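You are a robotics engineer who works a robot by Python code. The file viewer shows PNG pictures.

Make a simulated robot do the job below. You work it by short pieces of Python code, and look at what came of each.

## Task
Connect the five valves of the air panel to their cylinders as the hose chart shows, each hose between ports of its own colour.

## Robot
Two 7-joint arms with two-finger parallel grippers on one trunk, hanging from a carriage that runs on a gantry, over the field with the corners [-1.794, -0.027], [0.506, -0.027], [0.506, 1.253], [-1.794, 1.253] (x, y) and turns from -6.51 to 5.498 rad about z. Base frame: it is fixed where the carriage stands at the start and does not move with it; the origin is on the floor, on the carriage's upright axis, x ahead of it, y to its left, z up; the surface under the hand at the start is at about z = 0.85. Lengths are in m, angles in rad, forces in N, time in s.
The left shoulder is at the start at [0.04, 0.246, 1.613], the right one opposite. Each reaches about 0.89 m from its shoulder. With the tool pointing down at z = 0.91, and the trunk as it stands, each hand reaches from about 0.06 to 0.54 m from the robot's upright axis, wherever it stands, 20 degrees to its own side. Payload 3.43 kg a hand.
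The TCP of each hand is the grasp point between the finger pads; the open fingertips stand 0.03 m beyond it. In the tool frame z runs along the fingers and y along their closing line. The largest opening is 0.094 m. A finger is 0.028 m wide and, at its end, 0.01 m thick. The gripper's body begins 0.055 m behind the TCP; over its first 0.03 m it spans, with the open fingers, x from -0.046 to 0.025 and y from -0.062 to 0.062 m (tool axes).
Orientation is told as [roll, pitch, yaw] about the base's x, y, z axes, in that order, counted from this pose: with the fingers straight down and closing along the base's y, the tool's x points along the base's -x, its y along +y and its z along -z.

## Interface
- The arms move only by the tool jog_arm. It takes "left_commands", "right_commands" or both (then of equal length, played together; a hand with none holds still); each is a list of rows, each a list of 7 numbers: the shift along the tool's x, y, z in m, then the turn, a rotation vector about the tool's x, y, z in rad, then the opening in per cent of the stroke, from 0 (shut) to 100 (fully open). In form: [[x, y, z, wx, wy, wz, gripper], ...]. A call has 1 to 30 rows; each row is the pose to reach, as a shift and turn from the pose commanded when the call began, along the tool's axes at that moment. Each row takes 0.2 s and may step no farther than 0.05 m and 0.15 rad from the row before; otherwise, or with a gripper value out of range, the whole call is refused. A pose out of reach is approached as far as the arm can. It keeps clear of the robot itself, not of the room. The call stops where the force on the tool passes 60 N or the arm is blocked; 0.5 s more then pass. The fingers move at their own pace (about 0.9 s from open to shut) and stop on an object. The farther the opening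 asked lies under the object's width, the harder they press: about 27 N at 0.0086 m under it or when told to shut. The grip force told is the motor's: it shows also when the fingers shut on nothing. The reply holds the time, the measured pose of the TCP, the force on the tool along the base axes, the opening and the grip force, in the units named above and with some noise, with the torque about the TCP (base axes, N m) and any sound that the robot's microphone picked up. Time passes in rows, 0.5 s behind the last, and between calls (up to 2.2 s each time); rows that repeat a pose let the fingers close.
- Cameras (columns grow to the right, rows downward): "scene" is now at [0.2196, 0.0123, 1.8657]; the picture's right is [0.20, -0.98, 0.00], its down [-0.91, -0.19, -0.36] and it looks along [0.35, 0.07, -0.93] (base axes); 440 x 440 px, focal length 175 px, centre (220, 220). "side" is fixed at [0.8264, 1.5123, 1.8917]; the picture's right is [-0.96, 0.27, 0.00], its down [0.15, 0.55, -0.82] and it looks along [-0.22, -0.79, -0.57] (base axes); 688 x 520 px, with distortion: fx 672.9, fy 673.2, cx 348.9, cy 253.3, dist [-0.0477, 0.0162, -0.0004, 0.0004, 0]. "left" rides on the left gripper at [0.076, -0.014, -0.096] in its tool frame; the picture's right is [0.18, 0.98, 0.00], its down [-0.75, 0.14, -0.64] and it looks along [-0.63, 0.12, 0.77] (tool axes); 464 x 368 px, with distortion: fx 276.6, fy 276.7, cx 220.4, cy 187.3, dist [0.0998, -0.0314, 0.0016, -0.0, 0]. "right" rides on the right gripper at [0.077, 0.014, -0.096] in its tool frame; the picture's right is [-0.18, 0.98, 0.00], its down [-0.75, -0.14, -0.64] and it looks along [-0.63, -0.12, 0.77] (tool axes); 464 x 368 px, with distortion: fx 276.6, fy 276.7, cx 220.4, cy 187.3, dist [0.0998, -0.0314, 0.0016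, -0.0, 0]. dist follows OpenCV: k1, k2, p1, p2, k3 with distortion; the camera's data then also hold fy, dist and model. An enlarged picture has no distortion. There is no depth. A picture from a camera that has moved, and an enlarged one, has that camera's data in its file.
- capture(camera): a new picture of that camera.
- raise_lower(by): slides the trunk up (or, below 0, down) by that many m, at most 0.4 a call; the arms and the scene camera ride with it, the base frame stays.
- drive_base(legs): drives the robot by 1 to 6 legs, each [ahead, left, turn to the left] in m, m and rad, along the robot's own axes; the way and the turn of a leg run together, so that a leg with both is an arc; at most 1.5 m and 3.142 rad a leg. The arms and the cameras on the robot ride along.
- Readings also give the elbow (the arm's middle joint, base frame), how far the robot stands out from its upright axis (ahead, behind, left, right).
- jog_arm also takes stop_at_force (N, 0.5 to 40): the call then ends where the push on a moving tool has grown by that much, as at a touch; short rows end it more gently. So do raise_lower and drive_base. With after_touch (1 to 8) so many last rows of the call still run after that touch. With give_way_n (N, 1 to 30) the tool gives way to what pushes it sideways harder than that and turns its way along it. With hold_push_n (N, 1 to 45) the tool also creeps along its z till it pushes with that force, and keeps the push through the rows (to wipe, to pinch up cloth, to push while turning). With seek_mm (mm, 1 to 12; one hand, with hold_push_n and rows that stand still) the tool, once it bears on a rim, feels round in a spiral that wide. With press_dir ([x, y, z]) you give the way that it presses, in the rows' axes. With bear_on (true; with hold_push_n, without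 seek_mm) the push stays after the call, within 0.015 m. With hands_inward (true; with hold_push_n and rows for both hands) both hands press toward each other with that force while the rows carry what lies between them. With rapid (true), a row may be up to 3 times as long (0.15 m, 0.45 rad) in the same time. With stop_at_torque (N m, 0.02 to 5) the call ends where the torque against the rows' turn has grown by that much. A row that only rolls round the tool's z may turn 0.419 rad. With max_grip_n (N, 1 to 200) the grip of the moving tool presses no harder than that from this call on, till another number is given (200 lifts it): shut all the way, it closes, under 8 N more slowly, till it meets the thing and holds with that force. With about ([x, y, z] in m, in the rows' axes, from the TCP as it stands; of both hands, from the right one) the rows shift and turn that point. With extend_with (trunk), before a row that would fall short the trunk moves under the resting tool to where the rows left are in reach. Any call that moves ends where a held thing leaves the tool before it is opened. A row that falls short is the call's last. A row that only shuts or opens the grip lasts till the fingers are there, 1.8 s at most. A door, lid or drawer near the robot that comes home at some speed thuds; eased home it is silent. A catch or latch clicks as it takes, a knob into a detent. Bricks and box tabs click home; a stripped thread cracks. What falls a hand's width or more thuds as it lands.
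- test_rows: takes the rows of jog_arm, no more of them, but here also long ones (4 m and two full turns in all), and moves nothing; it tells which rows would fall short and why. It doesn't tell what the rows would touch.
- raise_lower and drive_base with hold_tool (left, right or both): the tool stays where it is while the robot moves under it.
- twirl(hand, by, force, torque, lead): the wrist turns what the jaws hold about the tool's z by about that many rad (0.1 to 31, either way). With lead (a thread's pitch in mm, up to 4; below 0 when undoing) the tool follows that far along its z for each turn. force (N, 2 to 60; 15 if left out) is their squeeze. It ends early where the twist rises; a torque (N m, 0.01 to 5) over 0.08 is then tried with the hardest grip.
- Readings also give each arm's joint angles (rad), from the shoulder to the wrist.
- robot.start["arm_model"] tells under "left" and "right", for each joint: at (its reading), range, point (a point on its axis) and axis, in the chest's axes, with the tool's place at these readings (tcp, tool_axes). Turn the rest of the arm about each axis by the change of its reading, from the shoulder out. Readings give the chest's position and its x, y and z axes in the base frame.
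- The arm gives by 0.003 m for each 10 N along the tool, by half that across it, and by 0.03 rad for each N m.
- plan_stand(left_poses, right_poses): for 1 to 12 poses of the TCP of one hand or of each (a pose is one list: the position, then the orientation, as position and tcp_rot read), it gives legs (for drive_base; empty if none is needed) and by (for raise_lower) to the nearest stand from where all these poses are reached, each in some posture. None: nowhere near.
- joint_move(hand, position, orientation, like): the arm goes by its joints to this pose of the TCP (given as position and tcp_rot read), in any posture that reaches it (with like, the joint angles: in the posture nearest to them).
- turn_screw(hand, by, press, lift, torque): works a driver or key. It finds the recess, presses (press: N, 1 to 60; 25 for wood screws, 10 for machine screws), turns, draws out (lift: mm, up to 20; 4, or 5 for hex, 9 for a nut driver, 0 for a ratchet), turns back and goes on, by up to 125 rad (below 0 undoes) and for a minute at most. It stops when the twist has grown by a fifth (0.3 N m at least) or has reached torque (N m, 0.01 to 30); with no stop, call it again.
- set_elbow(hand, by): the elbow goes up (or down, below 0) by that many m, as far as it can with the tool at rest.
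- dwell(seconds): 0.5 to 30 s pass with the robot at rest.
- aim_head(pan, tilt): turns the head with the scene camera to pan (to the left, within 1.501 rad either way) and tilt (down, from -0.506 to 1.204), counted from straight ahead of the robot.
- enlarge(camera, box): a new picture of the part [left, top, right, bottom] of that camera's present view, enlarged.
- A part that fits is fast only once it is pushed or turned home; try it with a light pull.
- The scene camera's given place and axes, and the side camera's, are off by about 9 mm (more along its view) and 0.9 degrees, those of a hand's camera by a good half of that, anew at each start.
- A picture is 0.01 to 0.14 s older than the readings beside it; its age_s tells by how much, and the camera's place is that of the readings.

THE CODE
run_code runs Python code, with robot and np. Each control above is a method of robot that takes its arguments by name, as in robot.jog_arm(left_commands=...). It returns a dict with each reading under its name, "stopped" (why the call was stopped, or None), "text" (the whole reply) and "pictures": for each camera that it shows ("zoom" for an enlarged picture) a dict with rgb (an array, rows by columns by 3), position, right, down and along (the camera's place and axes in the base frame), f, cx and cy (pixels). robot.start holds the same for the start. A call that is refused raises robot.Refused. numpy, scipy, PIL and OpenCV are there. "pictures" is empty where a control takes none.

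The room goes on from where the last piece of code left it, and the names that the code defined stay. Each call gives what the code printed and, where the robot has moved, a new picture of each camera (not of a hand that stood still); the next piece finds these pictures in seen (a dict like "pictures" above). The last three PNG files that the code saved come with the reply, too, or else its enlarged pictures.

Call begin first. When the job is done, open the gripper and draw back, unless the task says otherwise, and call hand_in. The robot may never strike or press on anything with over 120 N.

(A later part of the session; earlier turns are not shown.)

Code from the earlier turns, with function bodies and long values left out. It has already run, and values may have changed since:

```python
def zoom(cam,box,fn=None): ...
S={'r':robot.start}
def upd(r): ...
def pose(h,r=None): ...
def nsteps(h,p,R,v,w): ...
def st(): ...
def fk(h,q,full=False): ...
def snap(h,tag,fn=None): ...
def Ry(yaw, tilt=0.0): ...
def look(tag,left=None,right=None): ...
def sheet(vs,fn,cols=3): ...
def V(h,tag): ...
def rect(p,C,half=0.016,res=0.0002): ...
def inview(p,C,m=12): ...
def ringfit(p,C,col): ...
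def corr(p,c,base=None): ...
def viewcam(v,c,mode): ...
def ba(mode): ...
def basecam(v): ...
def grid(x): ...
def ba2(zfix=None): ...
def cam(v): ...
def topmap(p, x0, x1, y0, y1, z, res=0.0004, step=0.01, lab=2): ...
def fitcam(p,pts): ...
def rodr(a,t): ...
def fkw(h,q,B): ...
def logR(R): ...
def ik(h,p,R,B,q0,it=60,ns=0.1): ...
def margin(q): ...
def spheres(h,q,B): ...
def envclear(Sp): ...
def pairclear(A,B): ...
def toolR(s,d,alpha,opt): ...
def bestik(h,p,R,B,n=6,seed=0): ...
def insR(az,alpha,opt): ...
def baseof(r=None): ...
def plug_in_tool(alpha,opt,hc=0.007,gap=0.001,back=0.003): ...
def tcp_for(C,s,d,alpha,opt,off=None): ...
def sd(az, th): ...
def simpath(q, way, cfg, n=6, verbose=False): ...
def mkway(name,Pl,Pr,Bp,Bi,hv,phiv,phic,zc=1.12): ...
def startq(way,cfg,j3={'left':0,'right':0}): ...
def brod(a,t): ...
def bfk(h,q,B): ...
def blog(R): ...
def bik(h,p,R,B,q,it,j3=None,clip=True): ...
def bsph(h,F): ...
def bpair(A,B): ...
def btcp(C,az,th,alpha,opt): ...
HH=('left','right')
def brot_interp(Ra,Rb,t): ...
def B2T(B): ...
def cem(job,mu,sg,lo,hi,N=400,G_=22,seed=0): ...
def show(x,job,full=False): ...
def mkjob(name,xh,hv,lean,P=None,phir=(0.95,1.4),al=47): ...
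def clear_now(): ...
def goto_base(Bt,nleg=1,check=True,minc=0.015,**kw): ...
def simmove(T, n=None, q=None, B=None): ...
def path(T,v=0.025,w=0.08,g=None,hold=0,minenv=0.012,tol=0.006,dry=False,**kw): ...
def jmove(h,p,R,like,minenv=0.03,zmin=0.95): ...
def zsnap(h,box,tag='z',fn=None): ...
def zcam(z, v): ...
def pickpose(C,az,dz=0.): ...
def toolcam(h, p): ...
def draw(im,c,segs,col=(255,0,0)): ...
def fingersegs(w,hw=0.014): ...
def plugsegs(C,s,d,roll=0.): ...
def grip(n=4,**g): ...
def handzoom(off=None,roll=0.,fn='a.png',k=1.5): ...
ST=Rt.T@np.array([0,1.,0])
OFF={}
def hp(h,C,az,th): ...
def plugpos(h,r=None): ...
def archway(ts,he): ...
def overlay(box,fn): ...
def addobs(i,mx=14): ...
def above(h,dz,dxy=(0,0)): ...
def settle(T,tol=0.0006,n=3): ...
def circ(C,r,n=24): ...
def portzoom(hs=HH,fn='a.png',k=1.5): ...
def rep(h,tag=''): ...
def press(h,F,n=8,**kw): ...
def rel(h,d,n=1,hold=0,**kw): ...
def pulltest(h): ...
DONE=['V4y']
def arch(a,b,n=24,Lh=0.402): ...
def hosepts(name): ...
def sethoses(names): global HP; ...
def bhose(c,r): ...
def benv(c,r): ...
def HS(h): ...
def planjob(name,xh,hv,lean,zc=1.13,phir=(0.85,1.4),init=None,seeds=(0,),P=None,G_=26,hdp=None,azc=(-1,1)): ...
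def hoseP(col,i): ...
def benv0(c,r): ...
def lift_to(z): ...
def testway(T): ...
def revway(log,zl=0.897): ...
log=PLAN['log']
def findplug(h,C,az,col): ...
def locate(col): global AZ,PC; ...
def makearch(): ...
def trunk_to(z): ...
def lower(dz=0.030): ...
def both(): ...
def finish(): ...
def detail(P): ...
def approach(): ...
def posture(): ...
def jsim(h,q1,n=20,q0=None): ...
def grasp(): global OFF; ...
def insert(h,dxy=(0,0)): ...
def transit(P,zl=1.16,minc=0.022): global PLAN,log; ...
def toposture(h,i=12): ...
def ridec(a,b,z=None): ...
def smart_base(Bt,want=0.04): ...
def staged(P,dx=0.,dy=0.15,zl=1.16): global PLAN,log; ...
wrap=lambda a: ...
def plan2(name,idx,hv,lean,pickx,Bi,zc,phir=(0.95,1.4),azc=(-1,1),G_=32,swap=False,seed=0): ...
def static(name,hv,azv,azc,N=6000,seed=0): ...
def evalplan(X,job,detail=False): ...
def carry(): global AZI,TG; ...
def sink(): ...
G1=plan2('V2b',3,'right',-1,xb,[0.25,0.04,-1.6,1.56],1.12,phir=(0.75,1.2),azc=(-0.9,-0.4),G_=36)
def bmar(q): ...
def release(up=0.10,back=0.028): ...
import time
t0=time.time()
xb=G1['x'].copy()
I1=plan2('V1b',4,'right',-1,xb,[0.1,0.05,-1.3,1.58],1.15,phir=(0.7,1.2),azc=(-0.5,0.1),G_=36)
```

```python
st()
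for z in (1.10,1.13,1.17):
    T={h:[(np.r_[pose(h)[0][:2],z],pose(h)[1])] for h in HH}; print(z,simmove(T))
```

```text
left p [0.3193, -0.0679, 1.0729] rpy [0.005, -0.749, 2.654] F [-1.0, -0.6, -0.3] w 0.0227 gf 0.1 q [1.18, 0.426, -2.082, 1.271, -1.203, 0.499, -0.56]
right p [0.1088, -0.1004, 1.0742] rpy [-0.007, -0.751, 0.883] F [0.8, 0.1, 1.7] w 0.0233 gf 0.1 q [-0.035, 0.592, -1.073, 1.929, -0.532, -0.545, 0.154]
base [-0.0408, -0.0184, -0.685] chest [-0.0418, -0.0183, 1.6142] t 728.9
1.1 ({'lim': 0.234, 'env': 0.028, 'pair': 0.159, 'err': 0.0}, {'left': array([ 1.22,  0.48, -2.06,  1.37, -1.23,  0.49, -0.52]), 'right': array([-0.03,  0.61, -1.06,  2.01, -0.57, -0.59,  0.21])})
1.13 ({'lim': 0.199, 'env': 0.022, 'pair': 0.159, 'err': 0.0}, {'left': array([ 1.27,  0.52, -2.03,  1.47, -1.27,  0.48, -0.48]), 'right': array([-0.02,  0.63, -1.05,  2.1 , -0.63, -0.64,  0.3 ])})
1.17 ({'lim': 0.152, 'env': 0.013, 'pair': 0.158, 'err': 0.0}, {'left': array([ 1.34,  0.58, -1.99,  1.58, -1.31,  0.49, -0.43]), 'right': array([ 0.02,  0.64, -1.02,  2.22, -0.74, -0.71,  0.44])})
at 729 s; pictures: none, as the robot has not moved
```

```python
B0=baseof()
for d in ([0,0.05,0],[0,0.08,0],[0,0.05,0.15],[0,0.08,0.2],[0,0.05,0.3]):
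    q={h:np.array([S['r'][h+'_joint angles']]) for h in HH}; env=9;lim=9;hs=9
    for t in np.linspace(0,1,8):
        B=(B0+np.r_[d,0]*t)[None]
        for h in HH:
            p,R=pose(h); q[h],e,F=bik(h,p[None],R[None],B,q[h],4); sp=bsph(h,F); env=min(env,benv0(*sp)[0]); lim=min(lim,bmar(q[h])[0])
    o=[]
    for z in np.linspace(1.075,1.17,5):
        for h in HH:
            p,R=pose(h); p=np.r_[p[:2],z]; q[h],e,F=bik(h,p[None],R[None],B,q[h],4); sp=bsph(h,F); o.append([benv0(*sp)[0],bmar(q[h])[0]])
    print(d,round(env,3),round(lim,3),np.min(o,0).round(3))
```

```text
[0, 0.05, 0] 0.034 0.234 [0.031 0.127]
[0, 0.08, 0] 0.034 0.215 [0.045 0.108]
[0, 0.05, 0.15] 0.021 0.173 [-0.008  0.062]
[0, 0.08, 0.2] 0.023 -0.221 [-0.009 -0.212]
[0, 0.05, 0.3] -0.014 -0.329 [-0.045 -0.308]
at 729 s; pictures: none, as the robot has not moved
```

```python
B0=baseof()
goto_base(B0[:3]+[0,0.07,0],1,check=False,hold_tool='both'); upd(robot.dwell(seconds=0.5)); st(); print(clear_now())
T={h:[(np.r_[pose(h)[0][:2],1.17],pose(h)[1])] for h in HH}; s,_=simmove(T); print(s,testway(T))
assert s['env']>0.028
path(T,v=0.02); st(); print(clear_now())
```

```text
base [-0.0412, 0.0511, -0.683] want [-0.042  0.052 -0.686]
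left p [0.3194, -0.0671, 1.0731] rpy [0.005, -0.751, 2.653] F [0.8, -0.7, -0.6] w 0.0227 gf 0.0 q [1.182, 0.202, -2.114, 0.993, -1.25, 0.639, -0.609]
right p [0.1103, -0.0987, 1.0733] rpy [-0.006, -0.752, 0.882] F [0.3, 0.0, 1.6] w 0.0233 gf 0.0 q [0.03, 0.691, -0.991, 1.918, -0.649, -0.412, 0.232]
base [-0.0412, 0.0511, -0.683] chest [-0.0424, 0.0519, 1.6137] t 731.5
({'left': 0.044, 'right': 0.042}, 0.157)
every row is in reach
{'lim': 0.11, 'env': 0.042, 'pair': 0.157, 'err': 0.0} every row is in reach
left p [0.3187, -0.0674, 1.1696] rpy [0.004, -0.749, 2.653] F [-0.1, -0.1, -0.3] w 0.0227 gf 0.0 q [1.398, 0.354, -2.086, 1.377, -1.25, 0.649, -0.408]
right p [0.1103, -0.0982, 1.1701] rpy [-0.005, -0.751, 0.882] F [0.0, -1.0, -0.6] w 0.0233 gf 0.1 q [0.093, 0.766, -0.934, 2.21, -0.831, -0.522, 0.524]
base [-0.0412, 0.0511, -0.683] chest [-0.0424, 0.0526, 1.615] t 733.0
({'left': 0.082, 'right': 0.042}, 0.158)
at 733 s; pictures: scene, right, left, side
```

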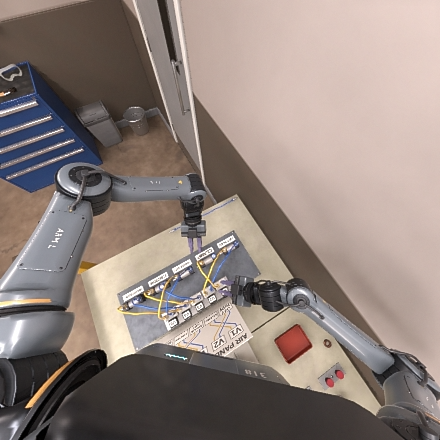

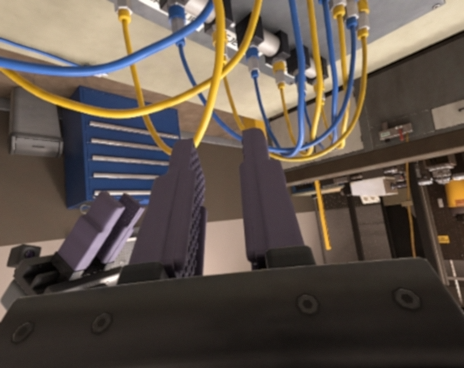

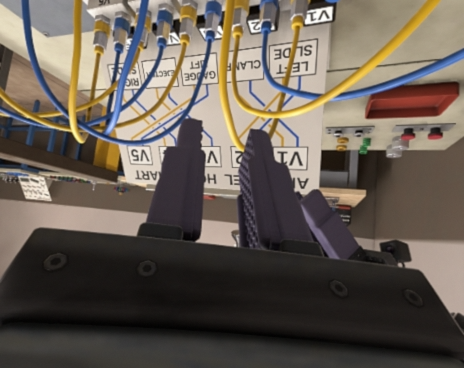

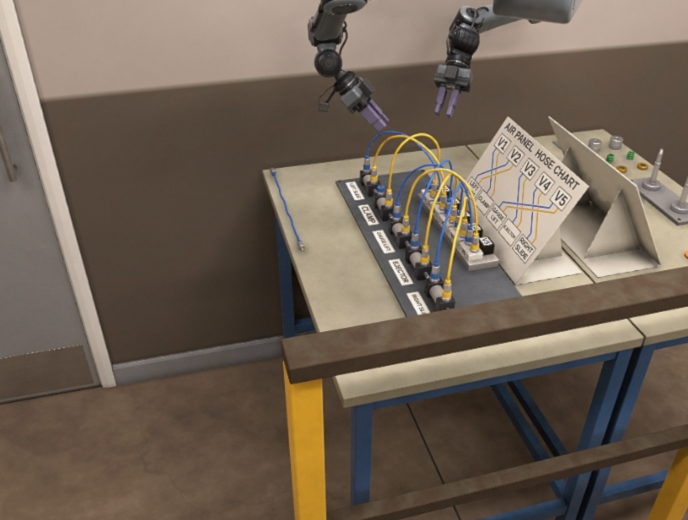

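```python
staged(I1,dx=0,dy=0.15,zl=1.17); st(); print(clear_now())
```

```text
ride clearance 0.04
base [0.4781, 0.1513, -1.196] want [ 0.478  0.149 -1.195]
right [ 0.8   0.04 -1.58  1.66 -1.31 -0.07  0.32] [0.] {'env': 0.185, 'pair': 0.099, 'zmin': 1.134}
  got [0.843, 0.038, -1.632, 1.672, -1.257, -0.033, 0.333] [ 0.0009 -0.0017 -0.0014]
Traceback (most recent call last):
  File "code116", line 1, in <module>
    staged(I1,dx=0,dy=0.15,zl=1.17); st(); print(clear_now())
    ~~~~~~^^^^^^^^^^^^^^^^^^^^^^^^^
  File "code79", line 26, in staged
    posture()
    ~~~~~~~^^
  File "code65", line 9, in posture
    for h in sorted(HH,key=lambda h:-jsim(h,log[12][1][h])['pair']): toposture(h)
                                                                     ~~~~~~~~~^^^
  File "code78", line 10, in toposture
    raise RuntimeError('no way '+str(jsim(h,q)))
RuntimeError: no way {'env': 0.149, 'pair': -0.024, 'zmin': 1.0}
at 739 s; pictures: scene, right, left, side
```

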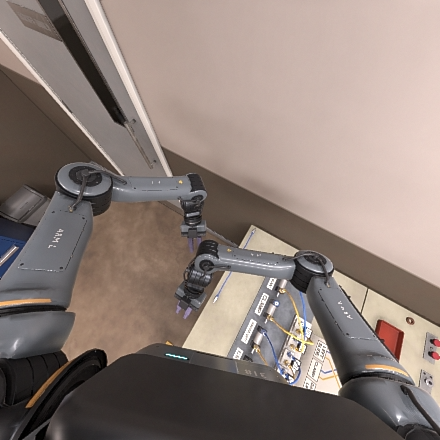

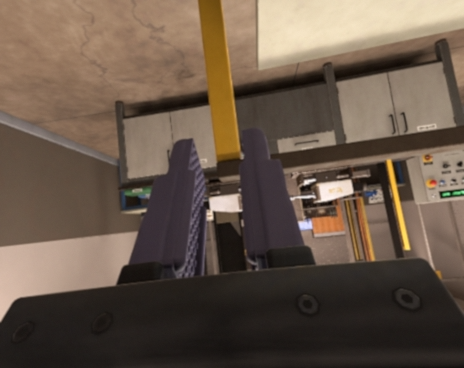

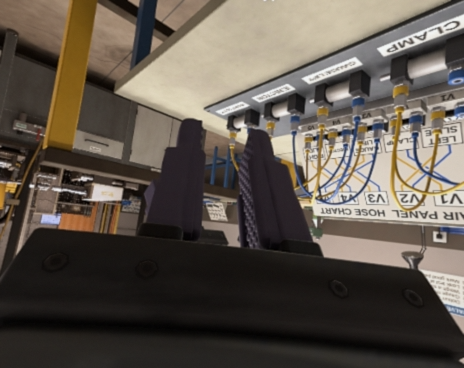

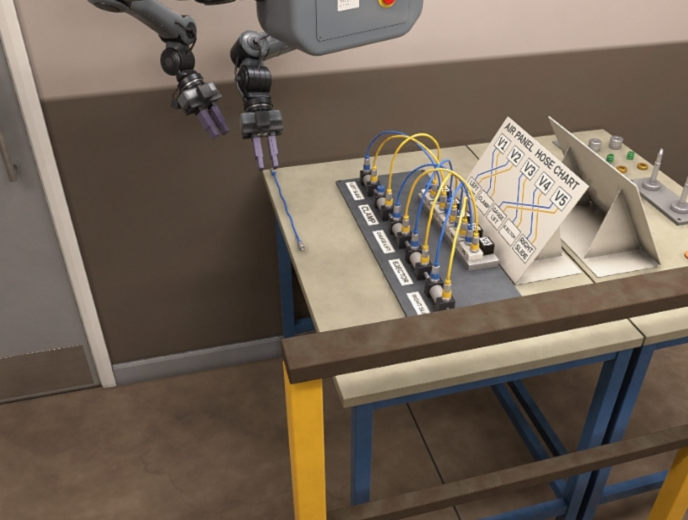

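```python
st()
q=log[12][1]['left']; F=bfk('left',q[None],baseof()[None]); print(q.round(2),F[0][0].round(3),F[1][0][:,2].round(2))
q0=np.array(S['r']['left_joint angles'])
p0,R0_=pose('left'); pT,RT=F[0][0],F[1][0]
res=[]
for x in (0.72,0.76,0.8,0.84):
  for y in (0.0,0.1,0.2,0.3):
    for t in (0,0.25,0.5,0.75):
        T={'left':[(np.array([x,y,1.17]),brot_interp(R0_[None],RT[None],t)[0])]}; s,qe=simmove(T); j=jsim('left',q,q0=qe['left'])
        if s['lim']>0.06 and s['env']>0.04 and s['pair']>0.04 and s['err']<0.002: res.append((min(j['pair'],s['pair']),x,y,t,s,j))
res.sort(key=lambda a:-a[0])
for a in res[:8]: print(a)
```

```text
left p [0.733, -0.131, 1.1685] rpy [0.005, -0.751, 2.139] F [0.1, -0.9, -0.1] w 0.0227 gf 0.2 q [1.398, 0.353, -2.086, 1.375, -1.25, 0.651, -0.41]
right p [0.6356, 0.084, 1.1702] rpy [-0.005, -0.751, 1.57] F [-0.7, -0.7, 0.1] w 0.0233 gf 0.0 q [0.843, 0.038, -1.632, 1.672, -1.257, -0.033, 0.333]
base [0.4772, 0.1492, -1.201] chest [0.478, 0.1518, 1.6144] t 739.1
[-0.96  0.95 -1.48  2.05  1.31  0.16  0.17] [0.635 0.313 1.172] [-0.   -0.68 -0.73]
(0.086, 0.84, 0.2, 0.75, {'lim': 0.168, 'env': 0.172, 'pair': 0.086, 'err': 0.0}, {'env': 0.149, 'pair': 0.097, 'zmin': 1.108})
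(0.079, 0.84, 0.3, 0.25, {'lim': 0.235, 'env': 0.172, 'pair': 0.079, 'err': 0.0}, {'env': 0.149, 'pair': 0.112, 'zmin': 1.071})
(0.079, 0.84, 0.3, 0.5, {'lim': 0.224, 'env': 0.175, 'pair': 0.079, 'err': 0.0}, {'env': 0.149, 'pair': 0.118, 'zmin': 1.088})
(0.076, 0.84, 0.2, 0.5, {'lim': 0.247, 'env': 0.176, 'pair': 0.087, 'err': 0.0}, {'env': 0.149, 'pair': 0.076, 'zmin': 1.09})
(0.076, 0.84, 0.3, 0, {'lim': 0.136, 'env': 0.17, 'pair': 0.076, 'err': 0.0}, {'env': 0.149, 'pair': 0.097, 'zmin': 1.076})
(0.073, 0.8, 0.2, 0.75, {'lim': 0.143, 'env': 0.172, 'pair': 0.073, 'err': 0.0}, {'env': 0.149, 'pair': 0.094, 'zmin': 1.114})
(0.071, 0.8, 0.2, 0.5, {'lim': 0.25, 'env': 0.178, 'pair': 0.073, 'err': 0.0}, {'env': 0.149, 'pair': 0.071, 'zmin': 1.099})
(0.068, 0.84, 0.2, 0.25, {'lim': 0.237, 'env': 0.173, 'pair': 0.087, 'err': 0.0}, {'env': 0.149, 'pair': 0.068, 'zmin': 1.077})
at 739 s; pictures: none, as the robot has not moved
```

```python
T={'left':[(np.array([0.84,0.2,1.17]),brot_interp(R0_[None],RT[None],0.75)[0])]}
assert 'every row' in testway(T); path(T); jmove('left',pT,RT,q,zmin=0.97)
smart_base(I1['x'][:3]); upd(robot.dwell(seconds=0.5)); st(); print(clear_now())
```

```text
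every row is in reach
left [-0.96  0.95 -1.49  2.05  1.32  0.17  0.17] [0.] {'env': 0.149, 'pair': 0.099, 'zmin': 1.11}
  got [-0.949, 0.946, -1.503, 2.044, 1.33, 0.164, 0.171] [-0.0005  0.0001 -0.0002]
ride clearance 0.043
base [0.4799, 0.0006, -1.189] want [ 0.478 -0.001 -1.195]
left p [0.6345, 0.1624, 1.172] rpy [0.005, -0.751, -1.568] F [0.2, -0.4, -0.7] w 0.0227 gf 0.1 q [-0.948, 0.946, -1.503, 2.044, 1.33, 0.164, 0.171]
right p [0.6376, -0.0653, 1.1714] rpy [-0.003, -0.752, 1.576] F [1.1, -0.3, -0.3] w 0.0233 gf 0.0 q [0.846, 0.04, -1.634, 1.679, -1.255, -0.031, 0.34]
base [0.48, 0.0002, -1.189] chest [0.4806, -0.0018, 1.6142] t 751.0
({'left': 0.288, 'right': 0.042}, 0.17)
at 751 s; pictures: scene, right, left, side
```

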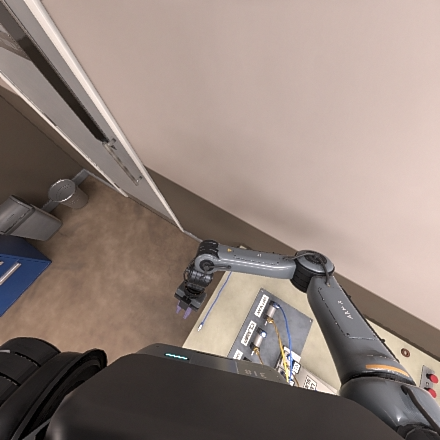

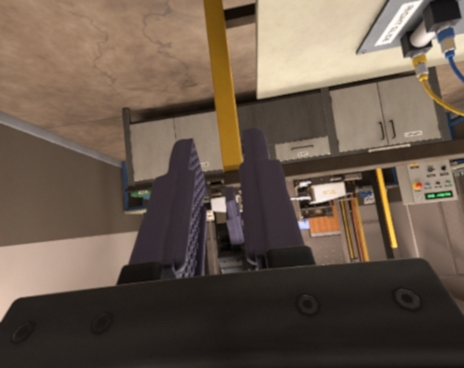

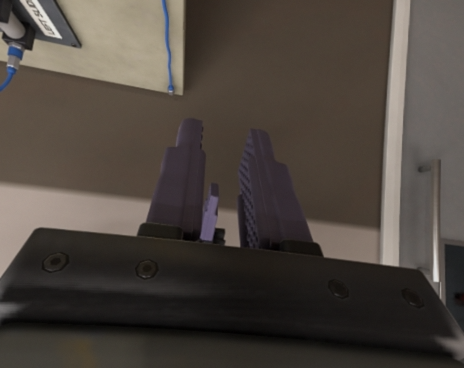

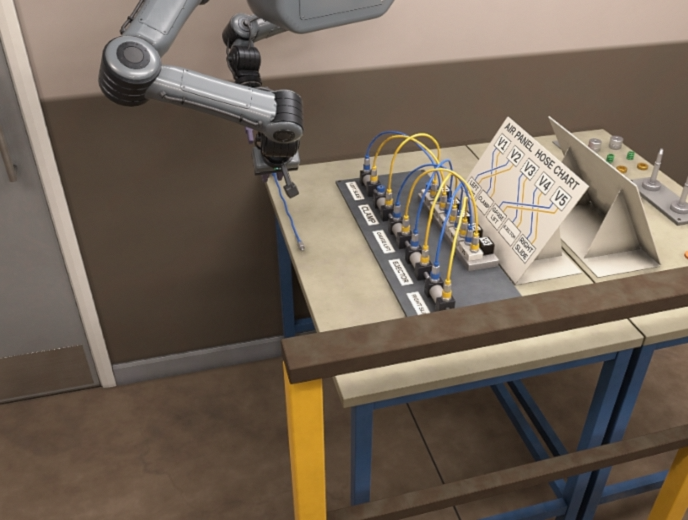

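```python
approach()
```

```text
({'lim': 0.074, 'env': 0.027, 'pair': 0.053, 'err': 0.0}, {'left': array([-0.24, -0.13, -0.64,  0.91,  0.27, -1.58,  0.07]), 'right': array([ 0.65, -0.13, -2.39,  0.63, -0.36, -0.98, -0.22])})
every row is in reach
({'left': 0.238, 'right': 0.04}, 0.054)
left plug [0.551  0.0175 0.858 ] shift mm -2.5 -2.0 collar w 11.6
right plug [ 0.5515 -0.427   0.858 ] shift mm 2.0 0.5 collar w 11.5
at 760 s; pictures: scene, right, left, side, a.png
```

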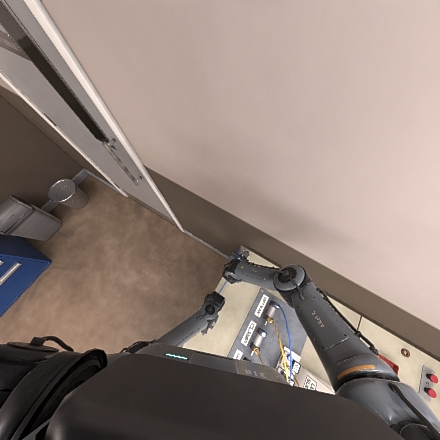

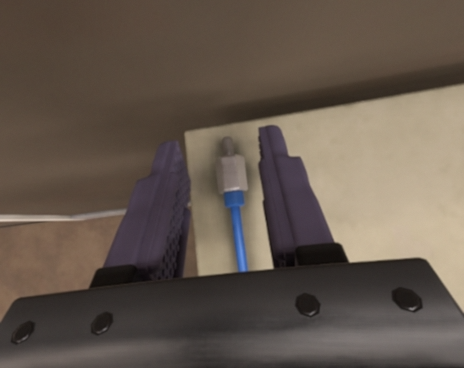

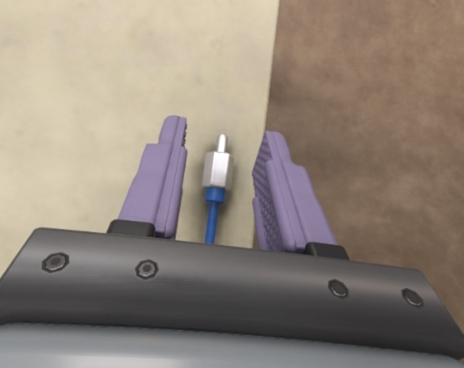

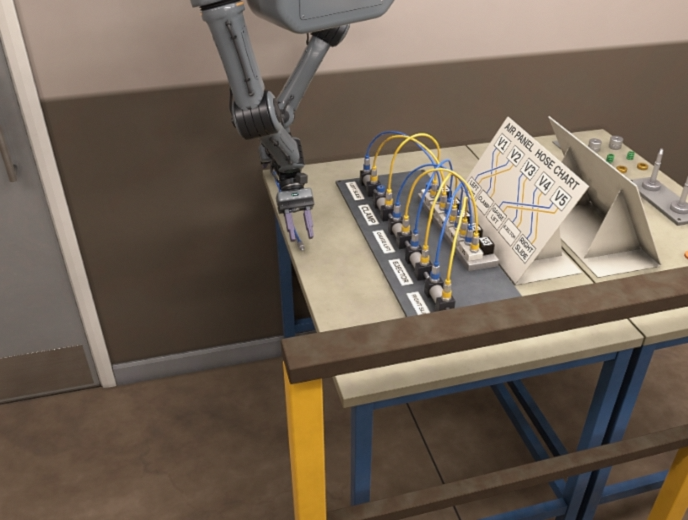

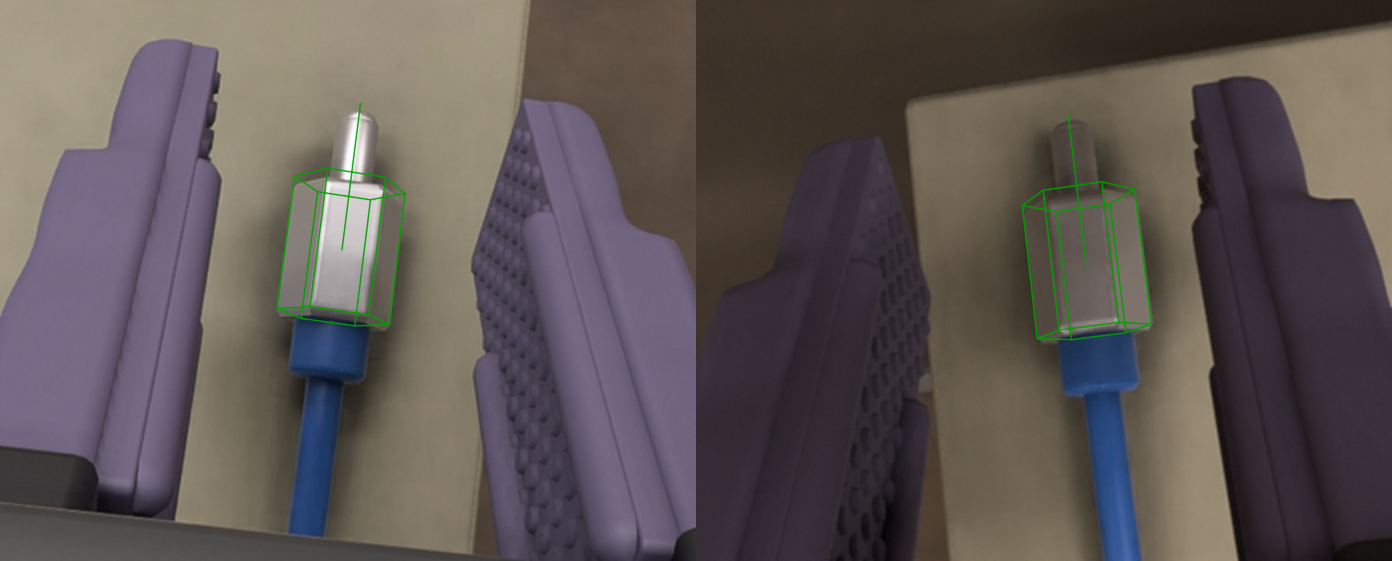

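```python
grasp(); makearch()
```

```text
left pos err [-0.9 -0.1 -1.1] [0.0, -0.2, -1.0]
right pos err [0.  0.  0.2] [0.0, -0.2, 1.5]
OFF {'left': array([-0.005 ,  0.    ,  0.0267]), 'right': array([-0.0058,  0.    ,  0.0276])} [0.0172, 0.0172] [[0.0, -0.1, 0.0], [0.4, -0.4, -0.5]]
({'lim': 0.048, 'env': 0.041, 'pair': 0.046, 'err': 0.0}, {'left': array([-0.91,  0.94, -1.54,  2.03,  1.34,  0.15,  0.18]), 'right': array([ 0.7 ,  0.04, -1.47,  1.64, -1.42, -0.15,  0.27])})
every row is in reach
left p [0.6379, 0.163, 1.1693] rpy [-0.002, -0.752, -1.566] F [0.2, 0.0, -0.3] w 0.0172 gf 27.2 q [-0.916, 0.949, -1.534, 2.035, 1.342, 0.154, 0.187]
right p [0.6341, -0.0667, 1.1667] rpy [0.0, -0.754, 1.575] F [0.1, 0.7, -0.4] w 0.0171 gf 26.6 q [0.871, 0.044, -1.672, 1.679, -1.216, -0.009, 0.342]
base [0.4799, 0.0001, -1.189] chest [0.4799, -0.0016, 1.6118] t 775.6
({'left': 0.286, 'right': 0.037}, 0.171)
at 776 s; pictures: scene, right, left, side, a.png
```

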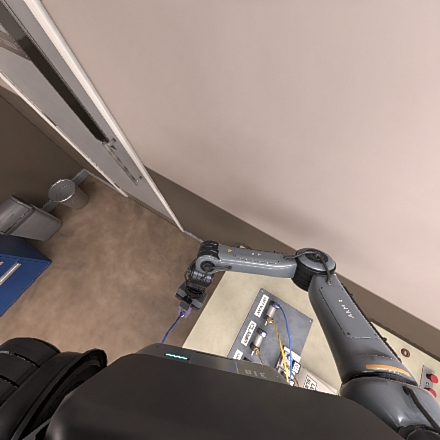

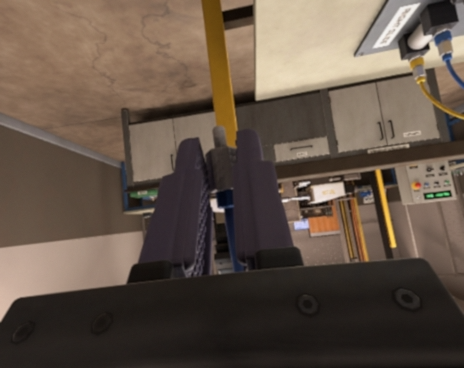

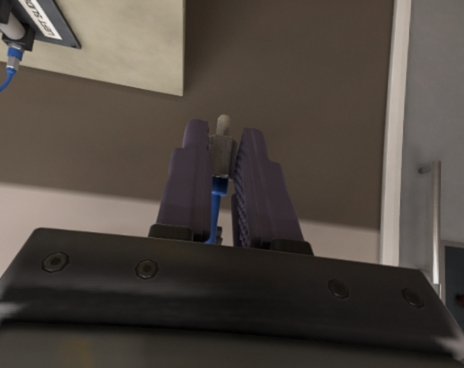

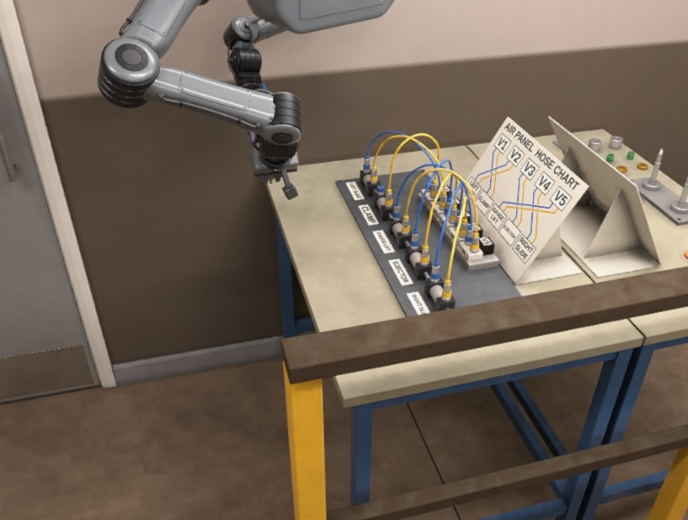

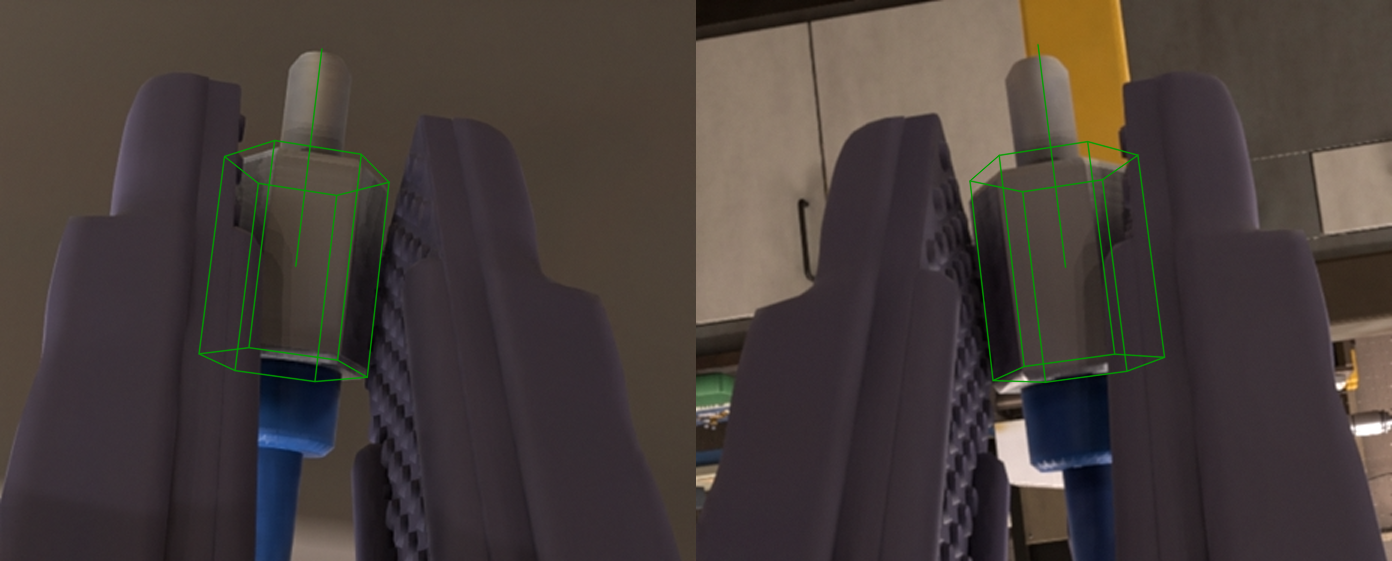

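```python
OFF['right']=OFF['right']-0.0012*ST
carry(); st(); print(clear_now())
zoom('side',[310,20,530,240],'b.png')
```

```text
ride clearance 0.038
base [0.0818, 0.0338, -1.945] want [ 0.081  0.033 -1.942]
({'lim': 0.18, 'env': 0.069, 'pair': 0.128, 'err': 0.0}, {'left': array([-0.29,  1.67, -1.09,  2.3 , -0.2 ,  0.13,  0.05]), 'right': array([ 0.85,  0.18, -1.64,  1.8 , -1.18, -0.06,  0.4 ])})
every row is in reach
left p [0.3026, -0.135, 1.1686] rpy [-0.001, -0.749, 2.644] F [0.0, 0.5, 0.1] w 0.0172 gf 27.0 q [-0.304, 1.665, -1.07, 2.295, -0.197, 0.131, 0.052]
right p [0.119, -0.1197, 1.1674] rpy [-0.001, -0.751, 0.71] F [0.7, -0.4, -0.4] w 0.0171 gf 26.9 q [0.85, 0.18, -1.641, 1.798, -1.18, -0.058, 0.394]
base [0.0794, 0.0354, -1.949] chest [0.079, 0.034, 1.6126] t 785.3
({'left': 0.093, 'right': 0.083}, 0.13)
at 785 s; pictures: scene, right, left, side, b.png
```

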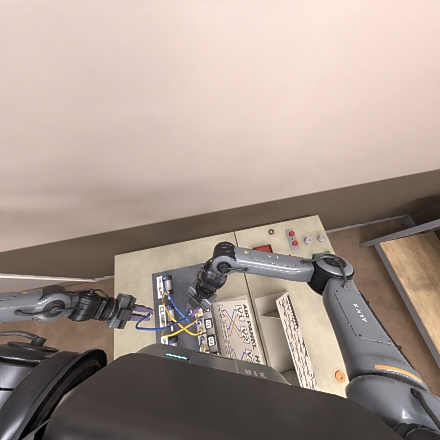

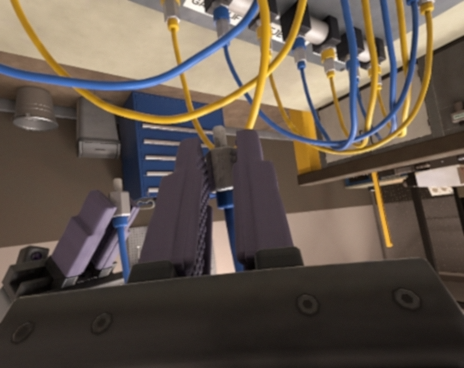

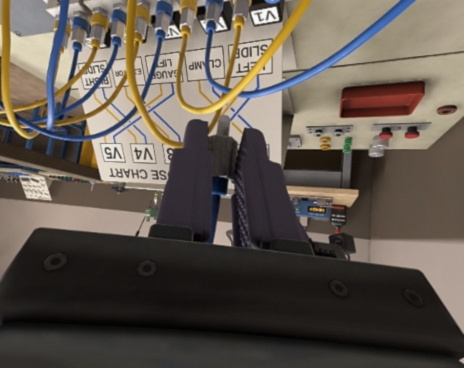

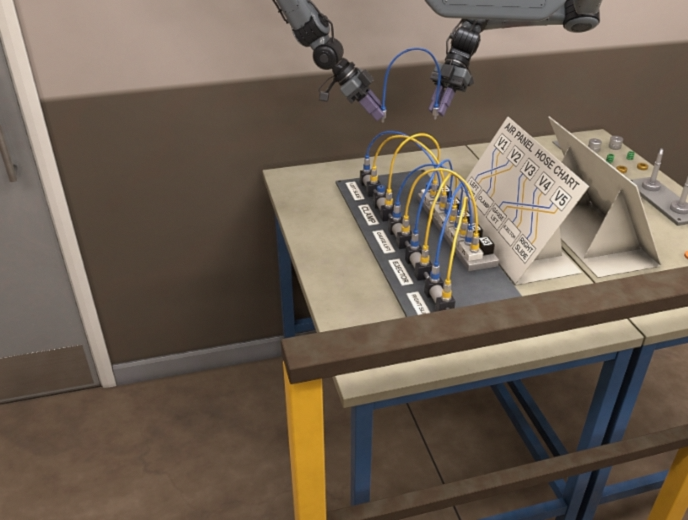

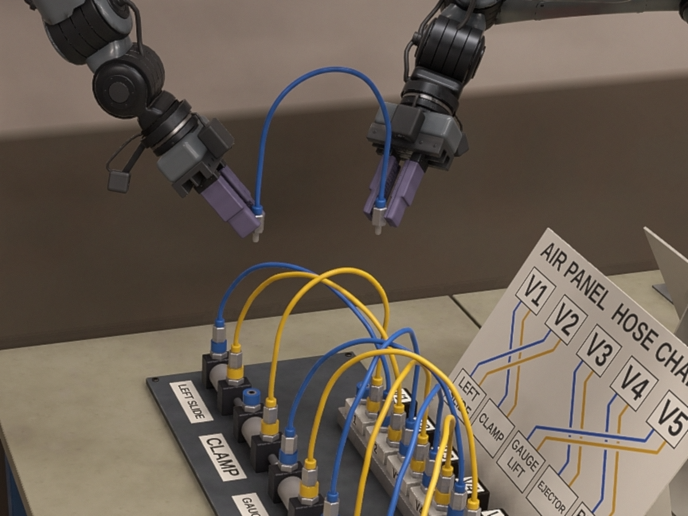

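```python
sink()
T={h:[above(h,0.12),above(h,0.011)] for h in HH}; print(simmove(T)); assert 'every row' in testway(T)
path({h:T[h][:1] for h in HH},v=0.010,hold=1)
for h in HH: rep(h)
print(clear_now())
zoom('side',[330,80,510,260],'b.png')
```

```text
({'lim': 0.24, 'env': 0.042, 'pair': 0.128, 'err': 0.0}, {'left': array([-0.18,  1.04, -1.1 ,  1.53, -0.42,  0.25, -0.22]), 'right': array([ 0.63, -0.05, -1.88,  0.96, -0.91,  0.13, -0.15])})
every row is in reach
 left plug-port mm [ -2.   -1.3 120.5] F [-0.2, -0.1, 0.4] T [-0.03, -0.03, 0.0] w 0.0172 []
 right plug-port mm [  1.8   0.6 120.4] F [0.7, 0.2, -0.3] T [-0.03, 0.02, 0.03] w 0.0171 []
({'left': 0.05, 'right': 0.05}, 0.125)
at 788 s; pictures: scene, right, left, side, b.png
```

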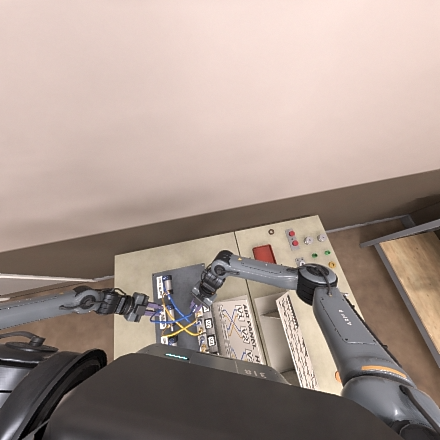

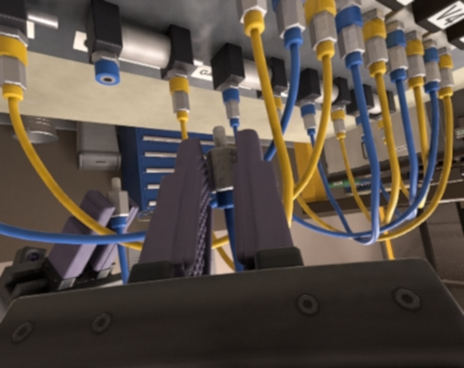

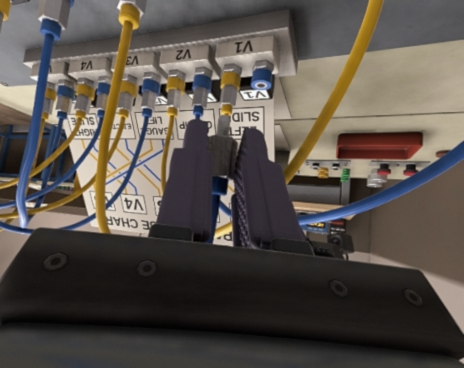

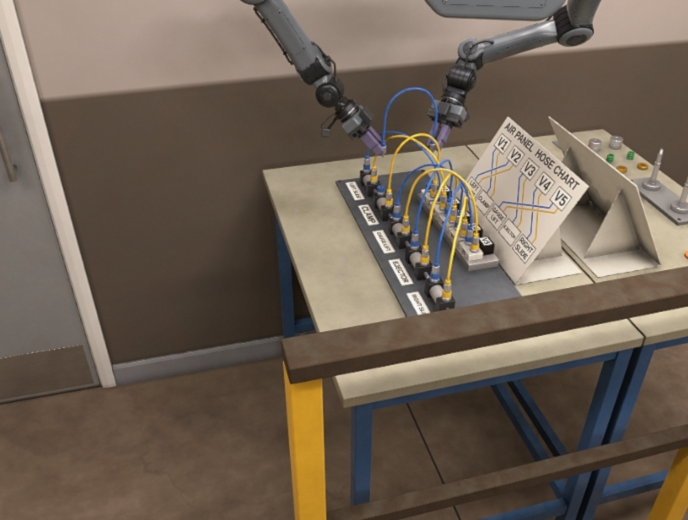

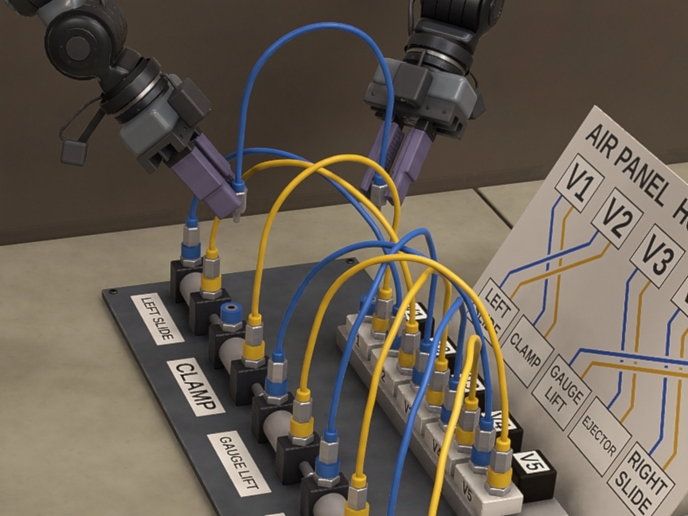

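```python
lower()
```

```text
({'lim': 0.241, 'env': 0.042, 'pair': 0.126, 'err': 0.0}, {'left': array([-0.18,  1.04, -1.11,  1.53, -0.42,  0.25, -0.22]), 'right': array([ 0.63, -0.05, -1.88,  0.96, -0.91,  0.12, -0.15])})
every row is in reach
 left plug-port mm [ 0.  1. 30.] F [1.2, -0.9, 0.4] T [0.01, -0.03, 0.02] w 0.0172 []
 right plug-port mm [-0.1 -0.9 31.3] F [0.1, 0.2, 0.0] T [0.01, -0.01, 0.01] w 0.0171 []
({'left': 0.051, 'right': 0.048}, 0.127)
at 791 s; pictures: scene, right, left, side, a.png
```

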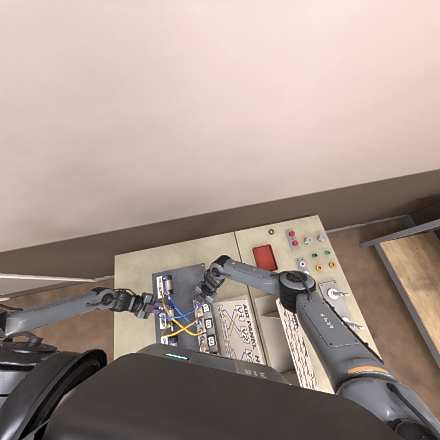

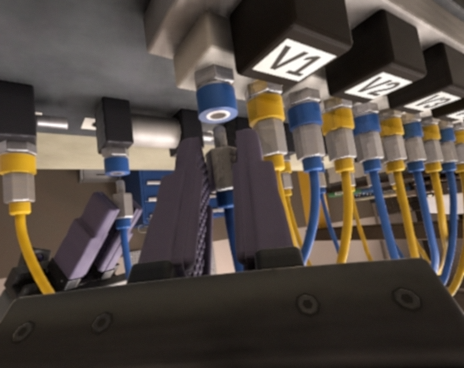

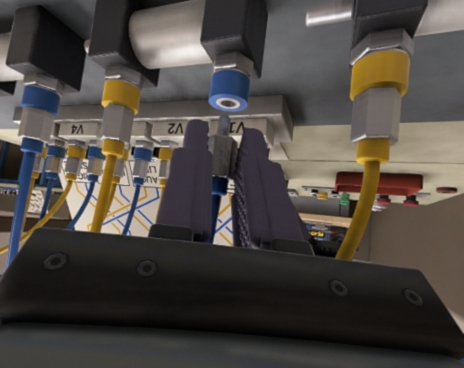

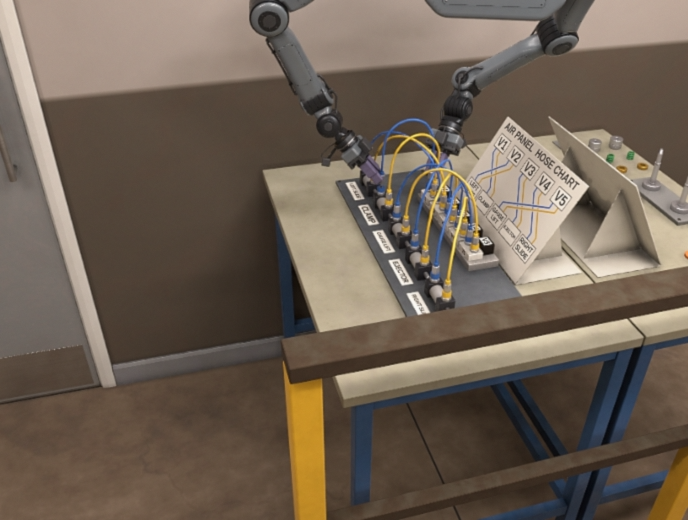

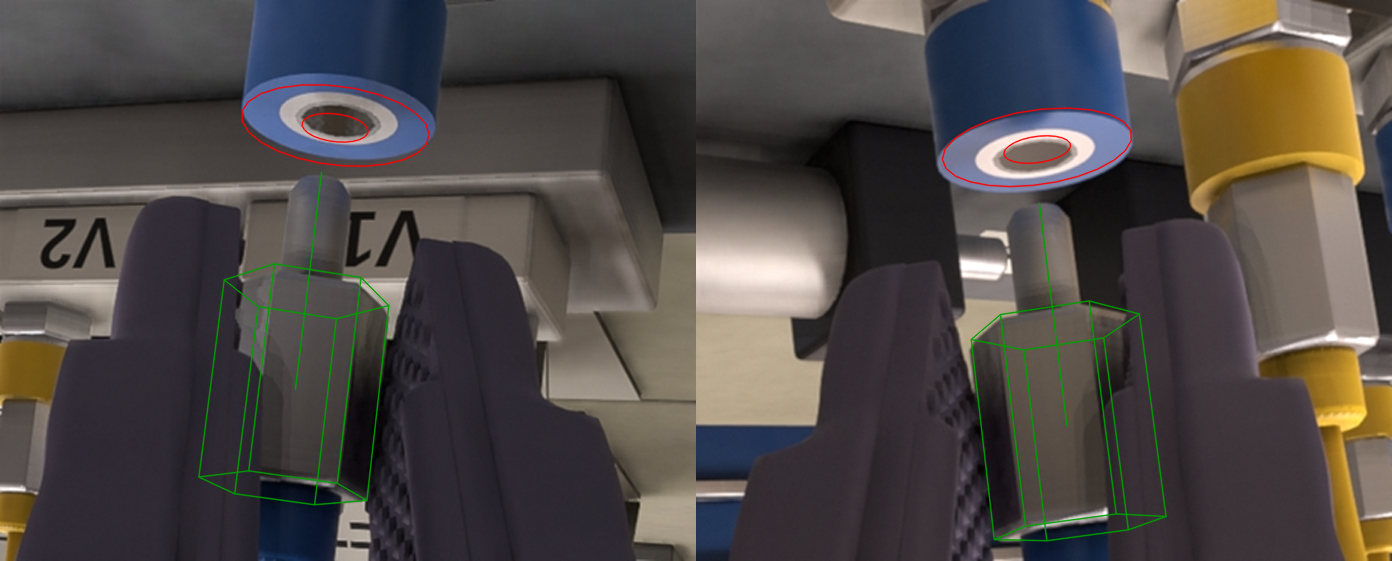

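```python
ok=both(); print(ok)
```

```text
STOPPED: stopped in row 18 (right hand): the force on the tool changed by as much as was asked; the commanded pose now lies on the row's line, as far along as the tool got
enter right plug-port mm [ 0.3 -0.2 16. ] F [-0.1, 1.0, -0.1] T [0.0, 0.01, 0.03] w 0.0171 []
press right plug-port mm [-0.1  0.  11.4] F [-4.1, 1.1, 18.8] T [0.25, -0.12, 0.06] w 0.0171 ['heard: snap']
    ['heard: snap']
pull right plug-port mm [-0.6  0.1 11.8] F [1.4, -1.2, -7.9] T [-0.11, 0.11, -0.02] w 0.0171 []
relax right plug-port mm [-0.7 -0.1 11.8] F [-0.7, 2.1, -0.4] T [-0.01, 0.0, 0.03] w 0.0171 []
right holds True
STOPPED: stopped in row 18 (left hand): the force on the tool changed by as much as was asked; the commanded pose now lies on the row's line, as far along as the tool got
enter left plug-port mm [-0.1  0.5 16.3] F [-0.3, -0.6, -0.8] T [-0.01, 0.0, 0.0] w 0.0172 []
press left plug-port mm [ 0.9  0.  10.5] F [1.4, -0.2, 13.4] T [0.17, 0.22, 0.01] w 0.0172 ['heard: snap']
    ['heard: snap']
pull left plug-port mm [ 0.7  0.1 10.7] F [0.9, -0.2, -7.9] T [-0.03, -0.1, -0.02] w 0.0172 []
relax left plug-port mm [ 0.7  0.1 10.7] F [1.9, -2.3, -1.3] T [-0.05, -0.05, 0.04] w 0.0172 []
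left holds True
True
at 809 s; pictures: scene, right, left, side, a.png
```

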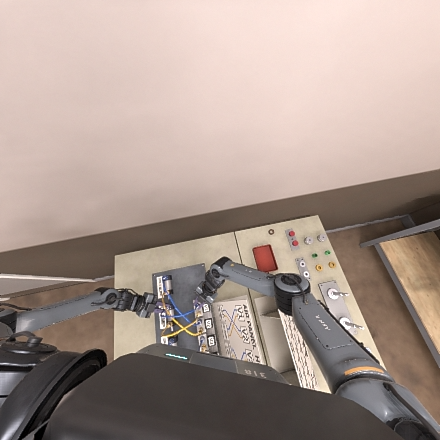

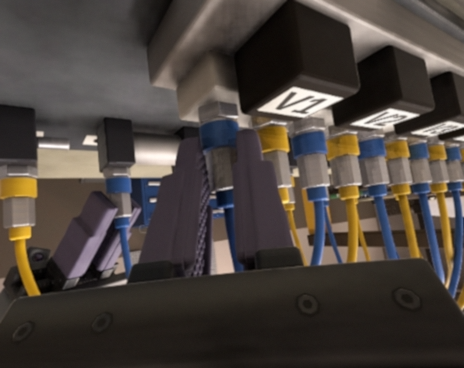

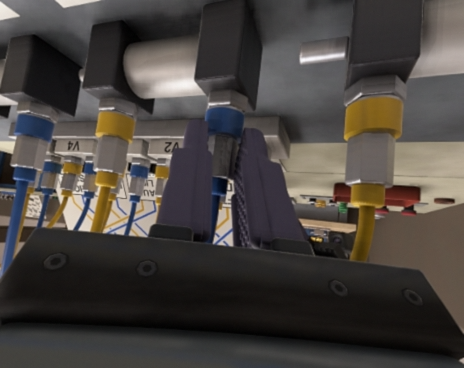

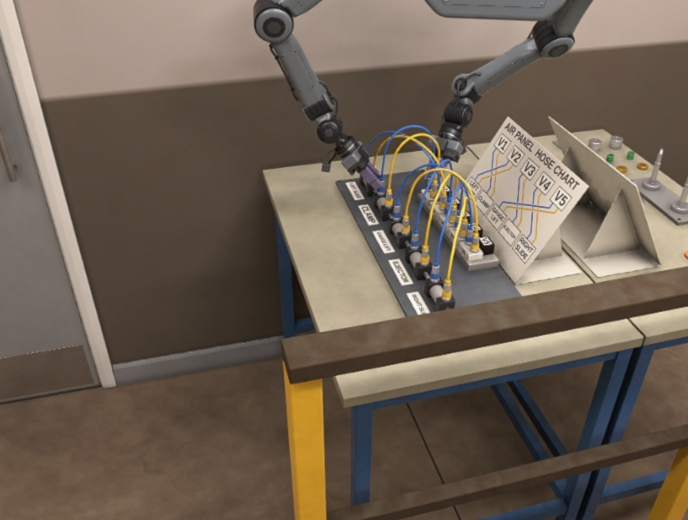

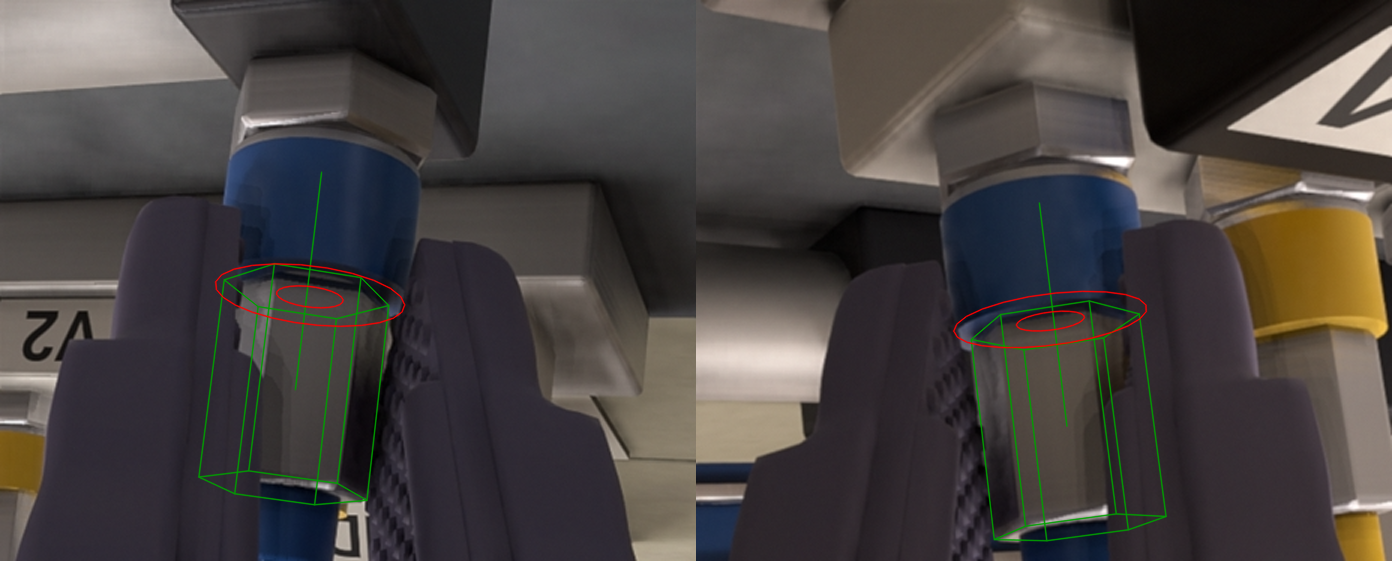

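```python
finish()
T={h:[(np.r_[pose(h)[0][:2],1.18],pose(h)[1])] for h in HH}; s,_=simmove(T); print(s); assert s['env']>0.03 and 'every row' in testway(T)
path(T,v=0.02); st(); print(clear_now())
```

```text
({'lim': 0.312, 'env': 0.036, 'pair': 0.145, 'err': 0.0}, {'left': array([-0.3 ,  1.4 , -1.04,  1.97, -0.31,  0.19, -0.06]), 'right': array([ 0.76,  0.15, -1.72,  1.49, -1.08, -0.02,  0.11])})
out left plug-port mm [16.5 -9.4 32. ] F [-0.5, -0.4, 0.0] T [-0.02, 0.0, -0.02] w 0.023 []
out right plug-port mm [-16.3 -12.4  31.3] F [-0.4, 0.0, 0.3] T [0.01, -0.01, -0.01] w 0.023 []
['V4y', 'V4b', 'V3y', 'V5b', 'V3b', 'V5y', 'V2y', 'V2b', 'V1y', 'V1b'] ({'left': 0.042, 'right': 0.041}, 0.158)
{'lim': 0.21, 'env': 0.044, 'pair': 0.158, 'err': 0.0}
every row is in reach
left p [0.3179, -0.1412, 1.1783] rpy [0.002, -0.747, 2.644] F [0.0, -0.1, 0.1] w 0.023 gf 0.0 q [-0.333, 1.737, -1.063, 2.302, -0.152, 0.183, 0.058]
right p [0.1041, -0.1322, 1.1819] rpy [-0.004, -0.75, 0.711] F [0.4, 0.0, -0.7] w 0.023 gf 0.0 q [0.857, 0.209, -1.585, 1.815, -1.232, -0.038, 0.393]
base [0.0794, 0.0354, -1.949] chest [0.0791, 0.0341, 1.6126] t 814.8
({'left': 0.087, 'right': 0.086}, 0.159)
at 815 s; pictures: scene, right, left, side
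```

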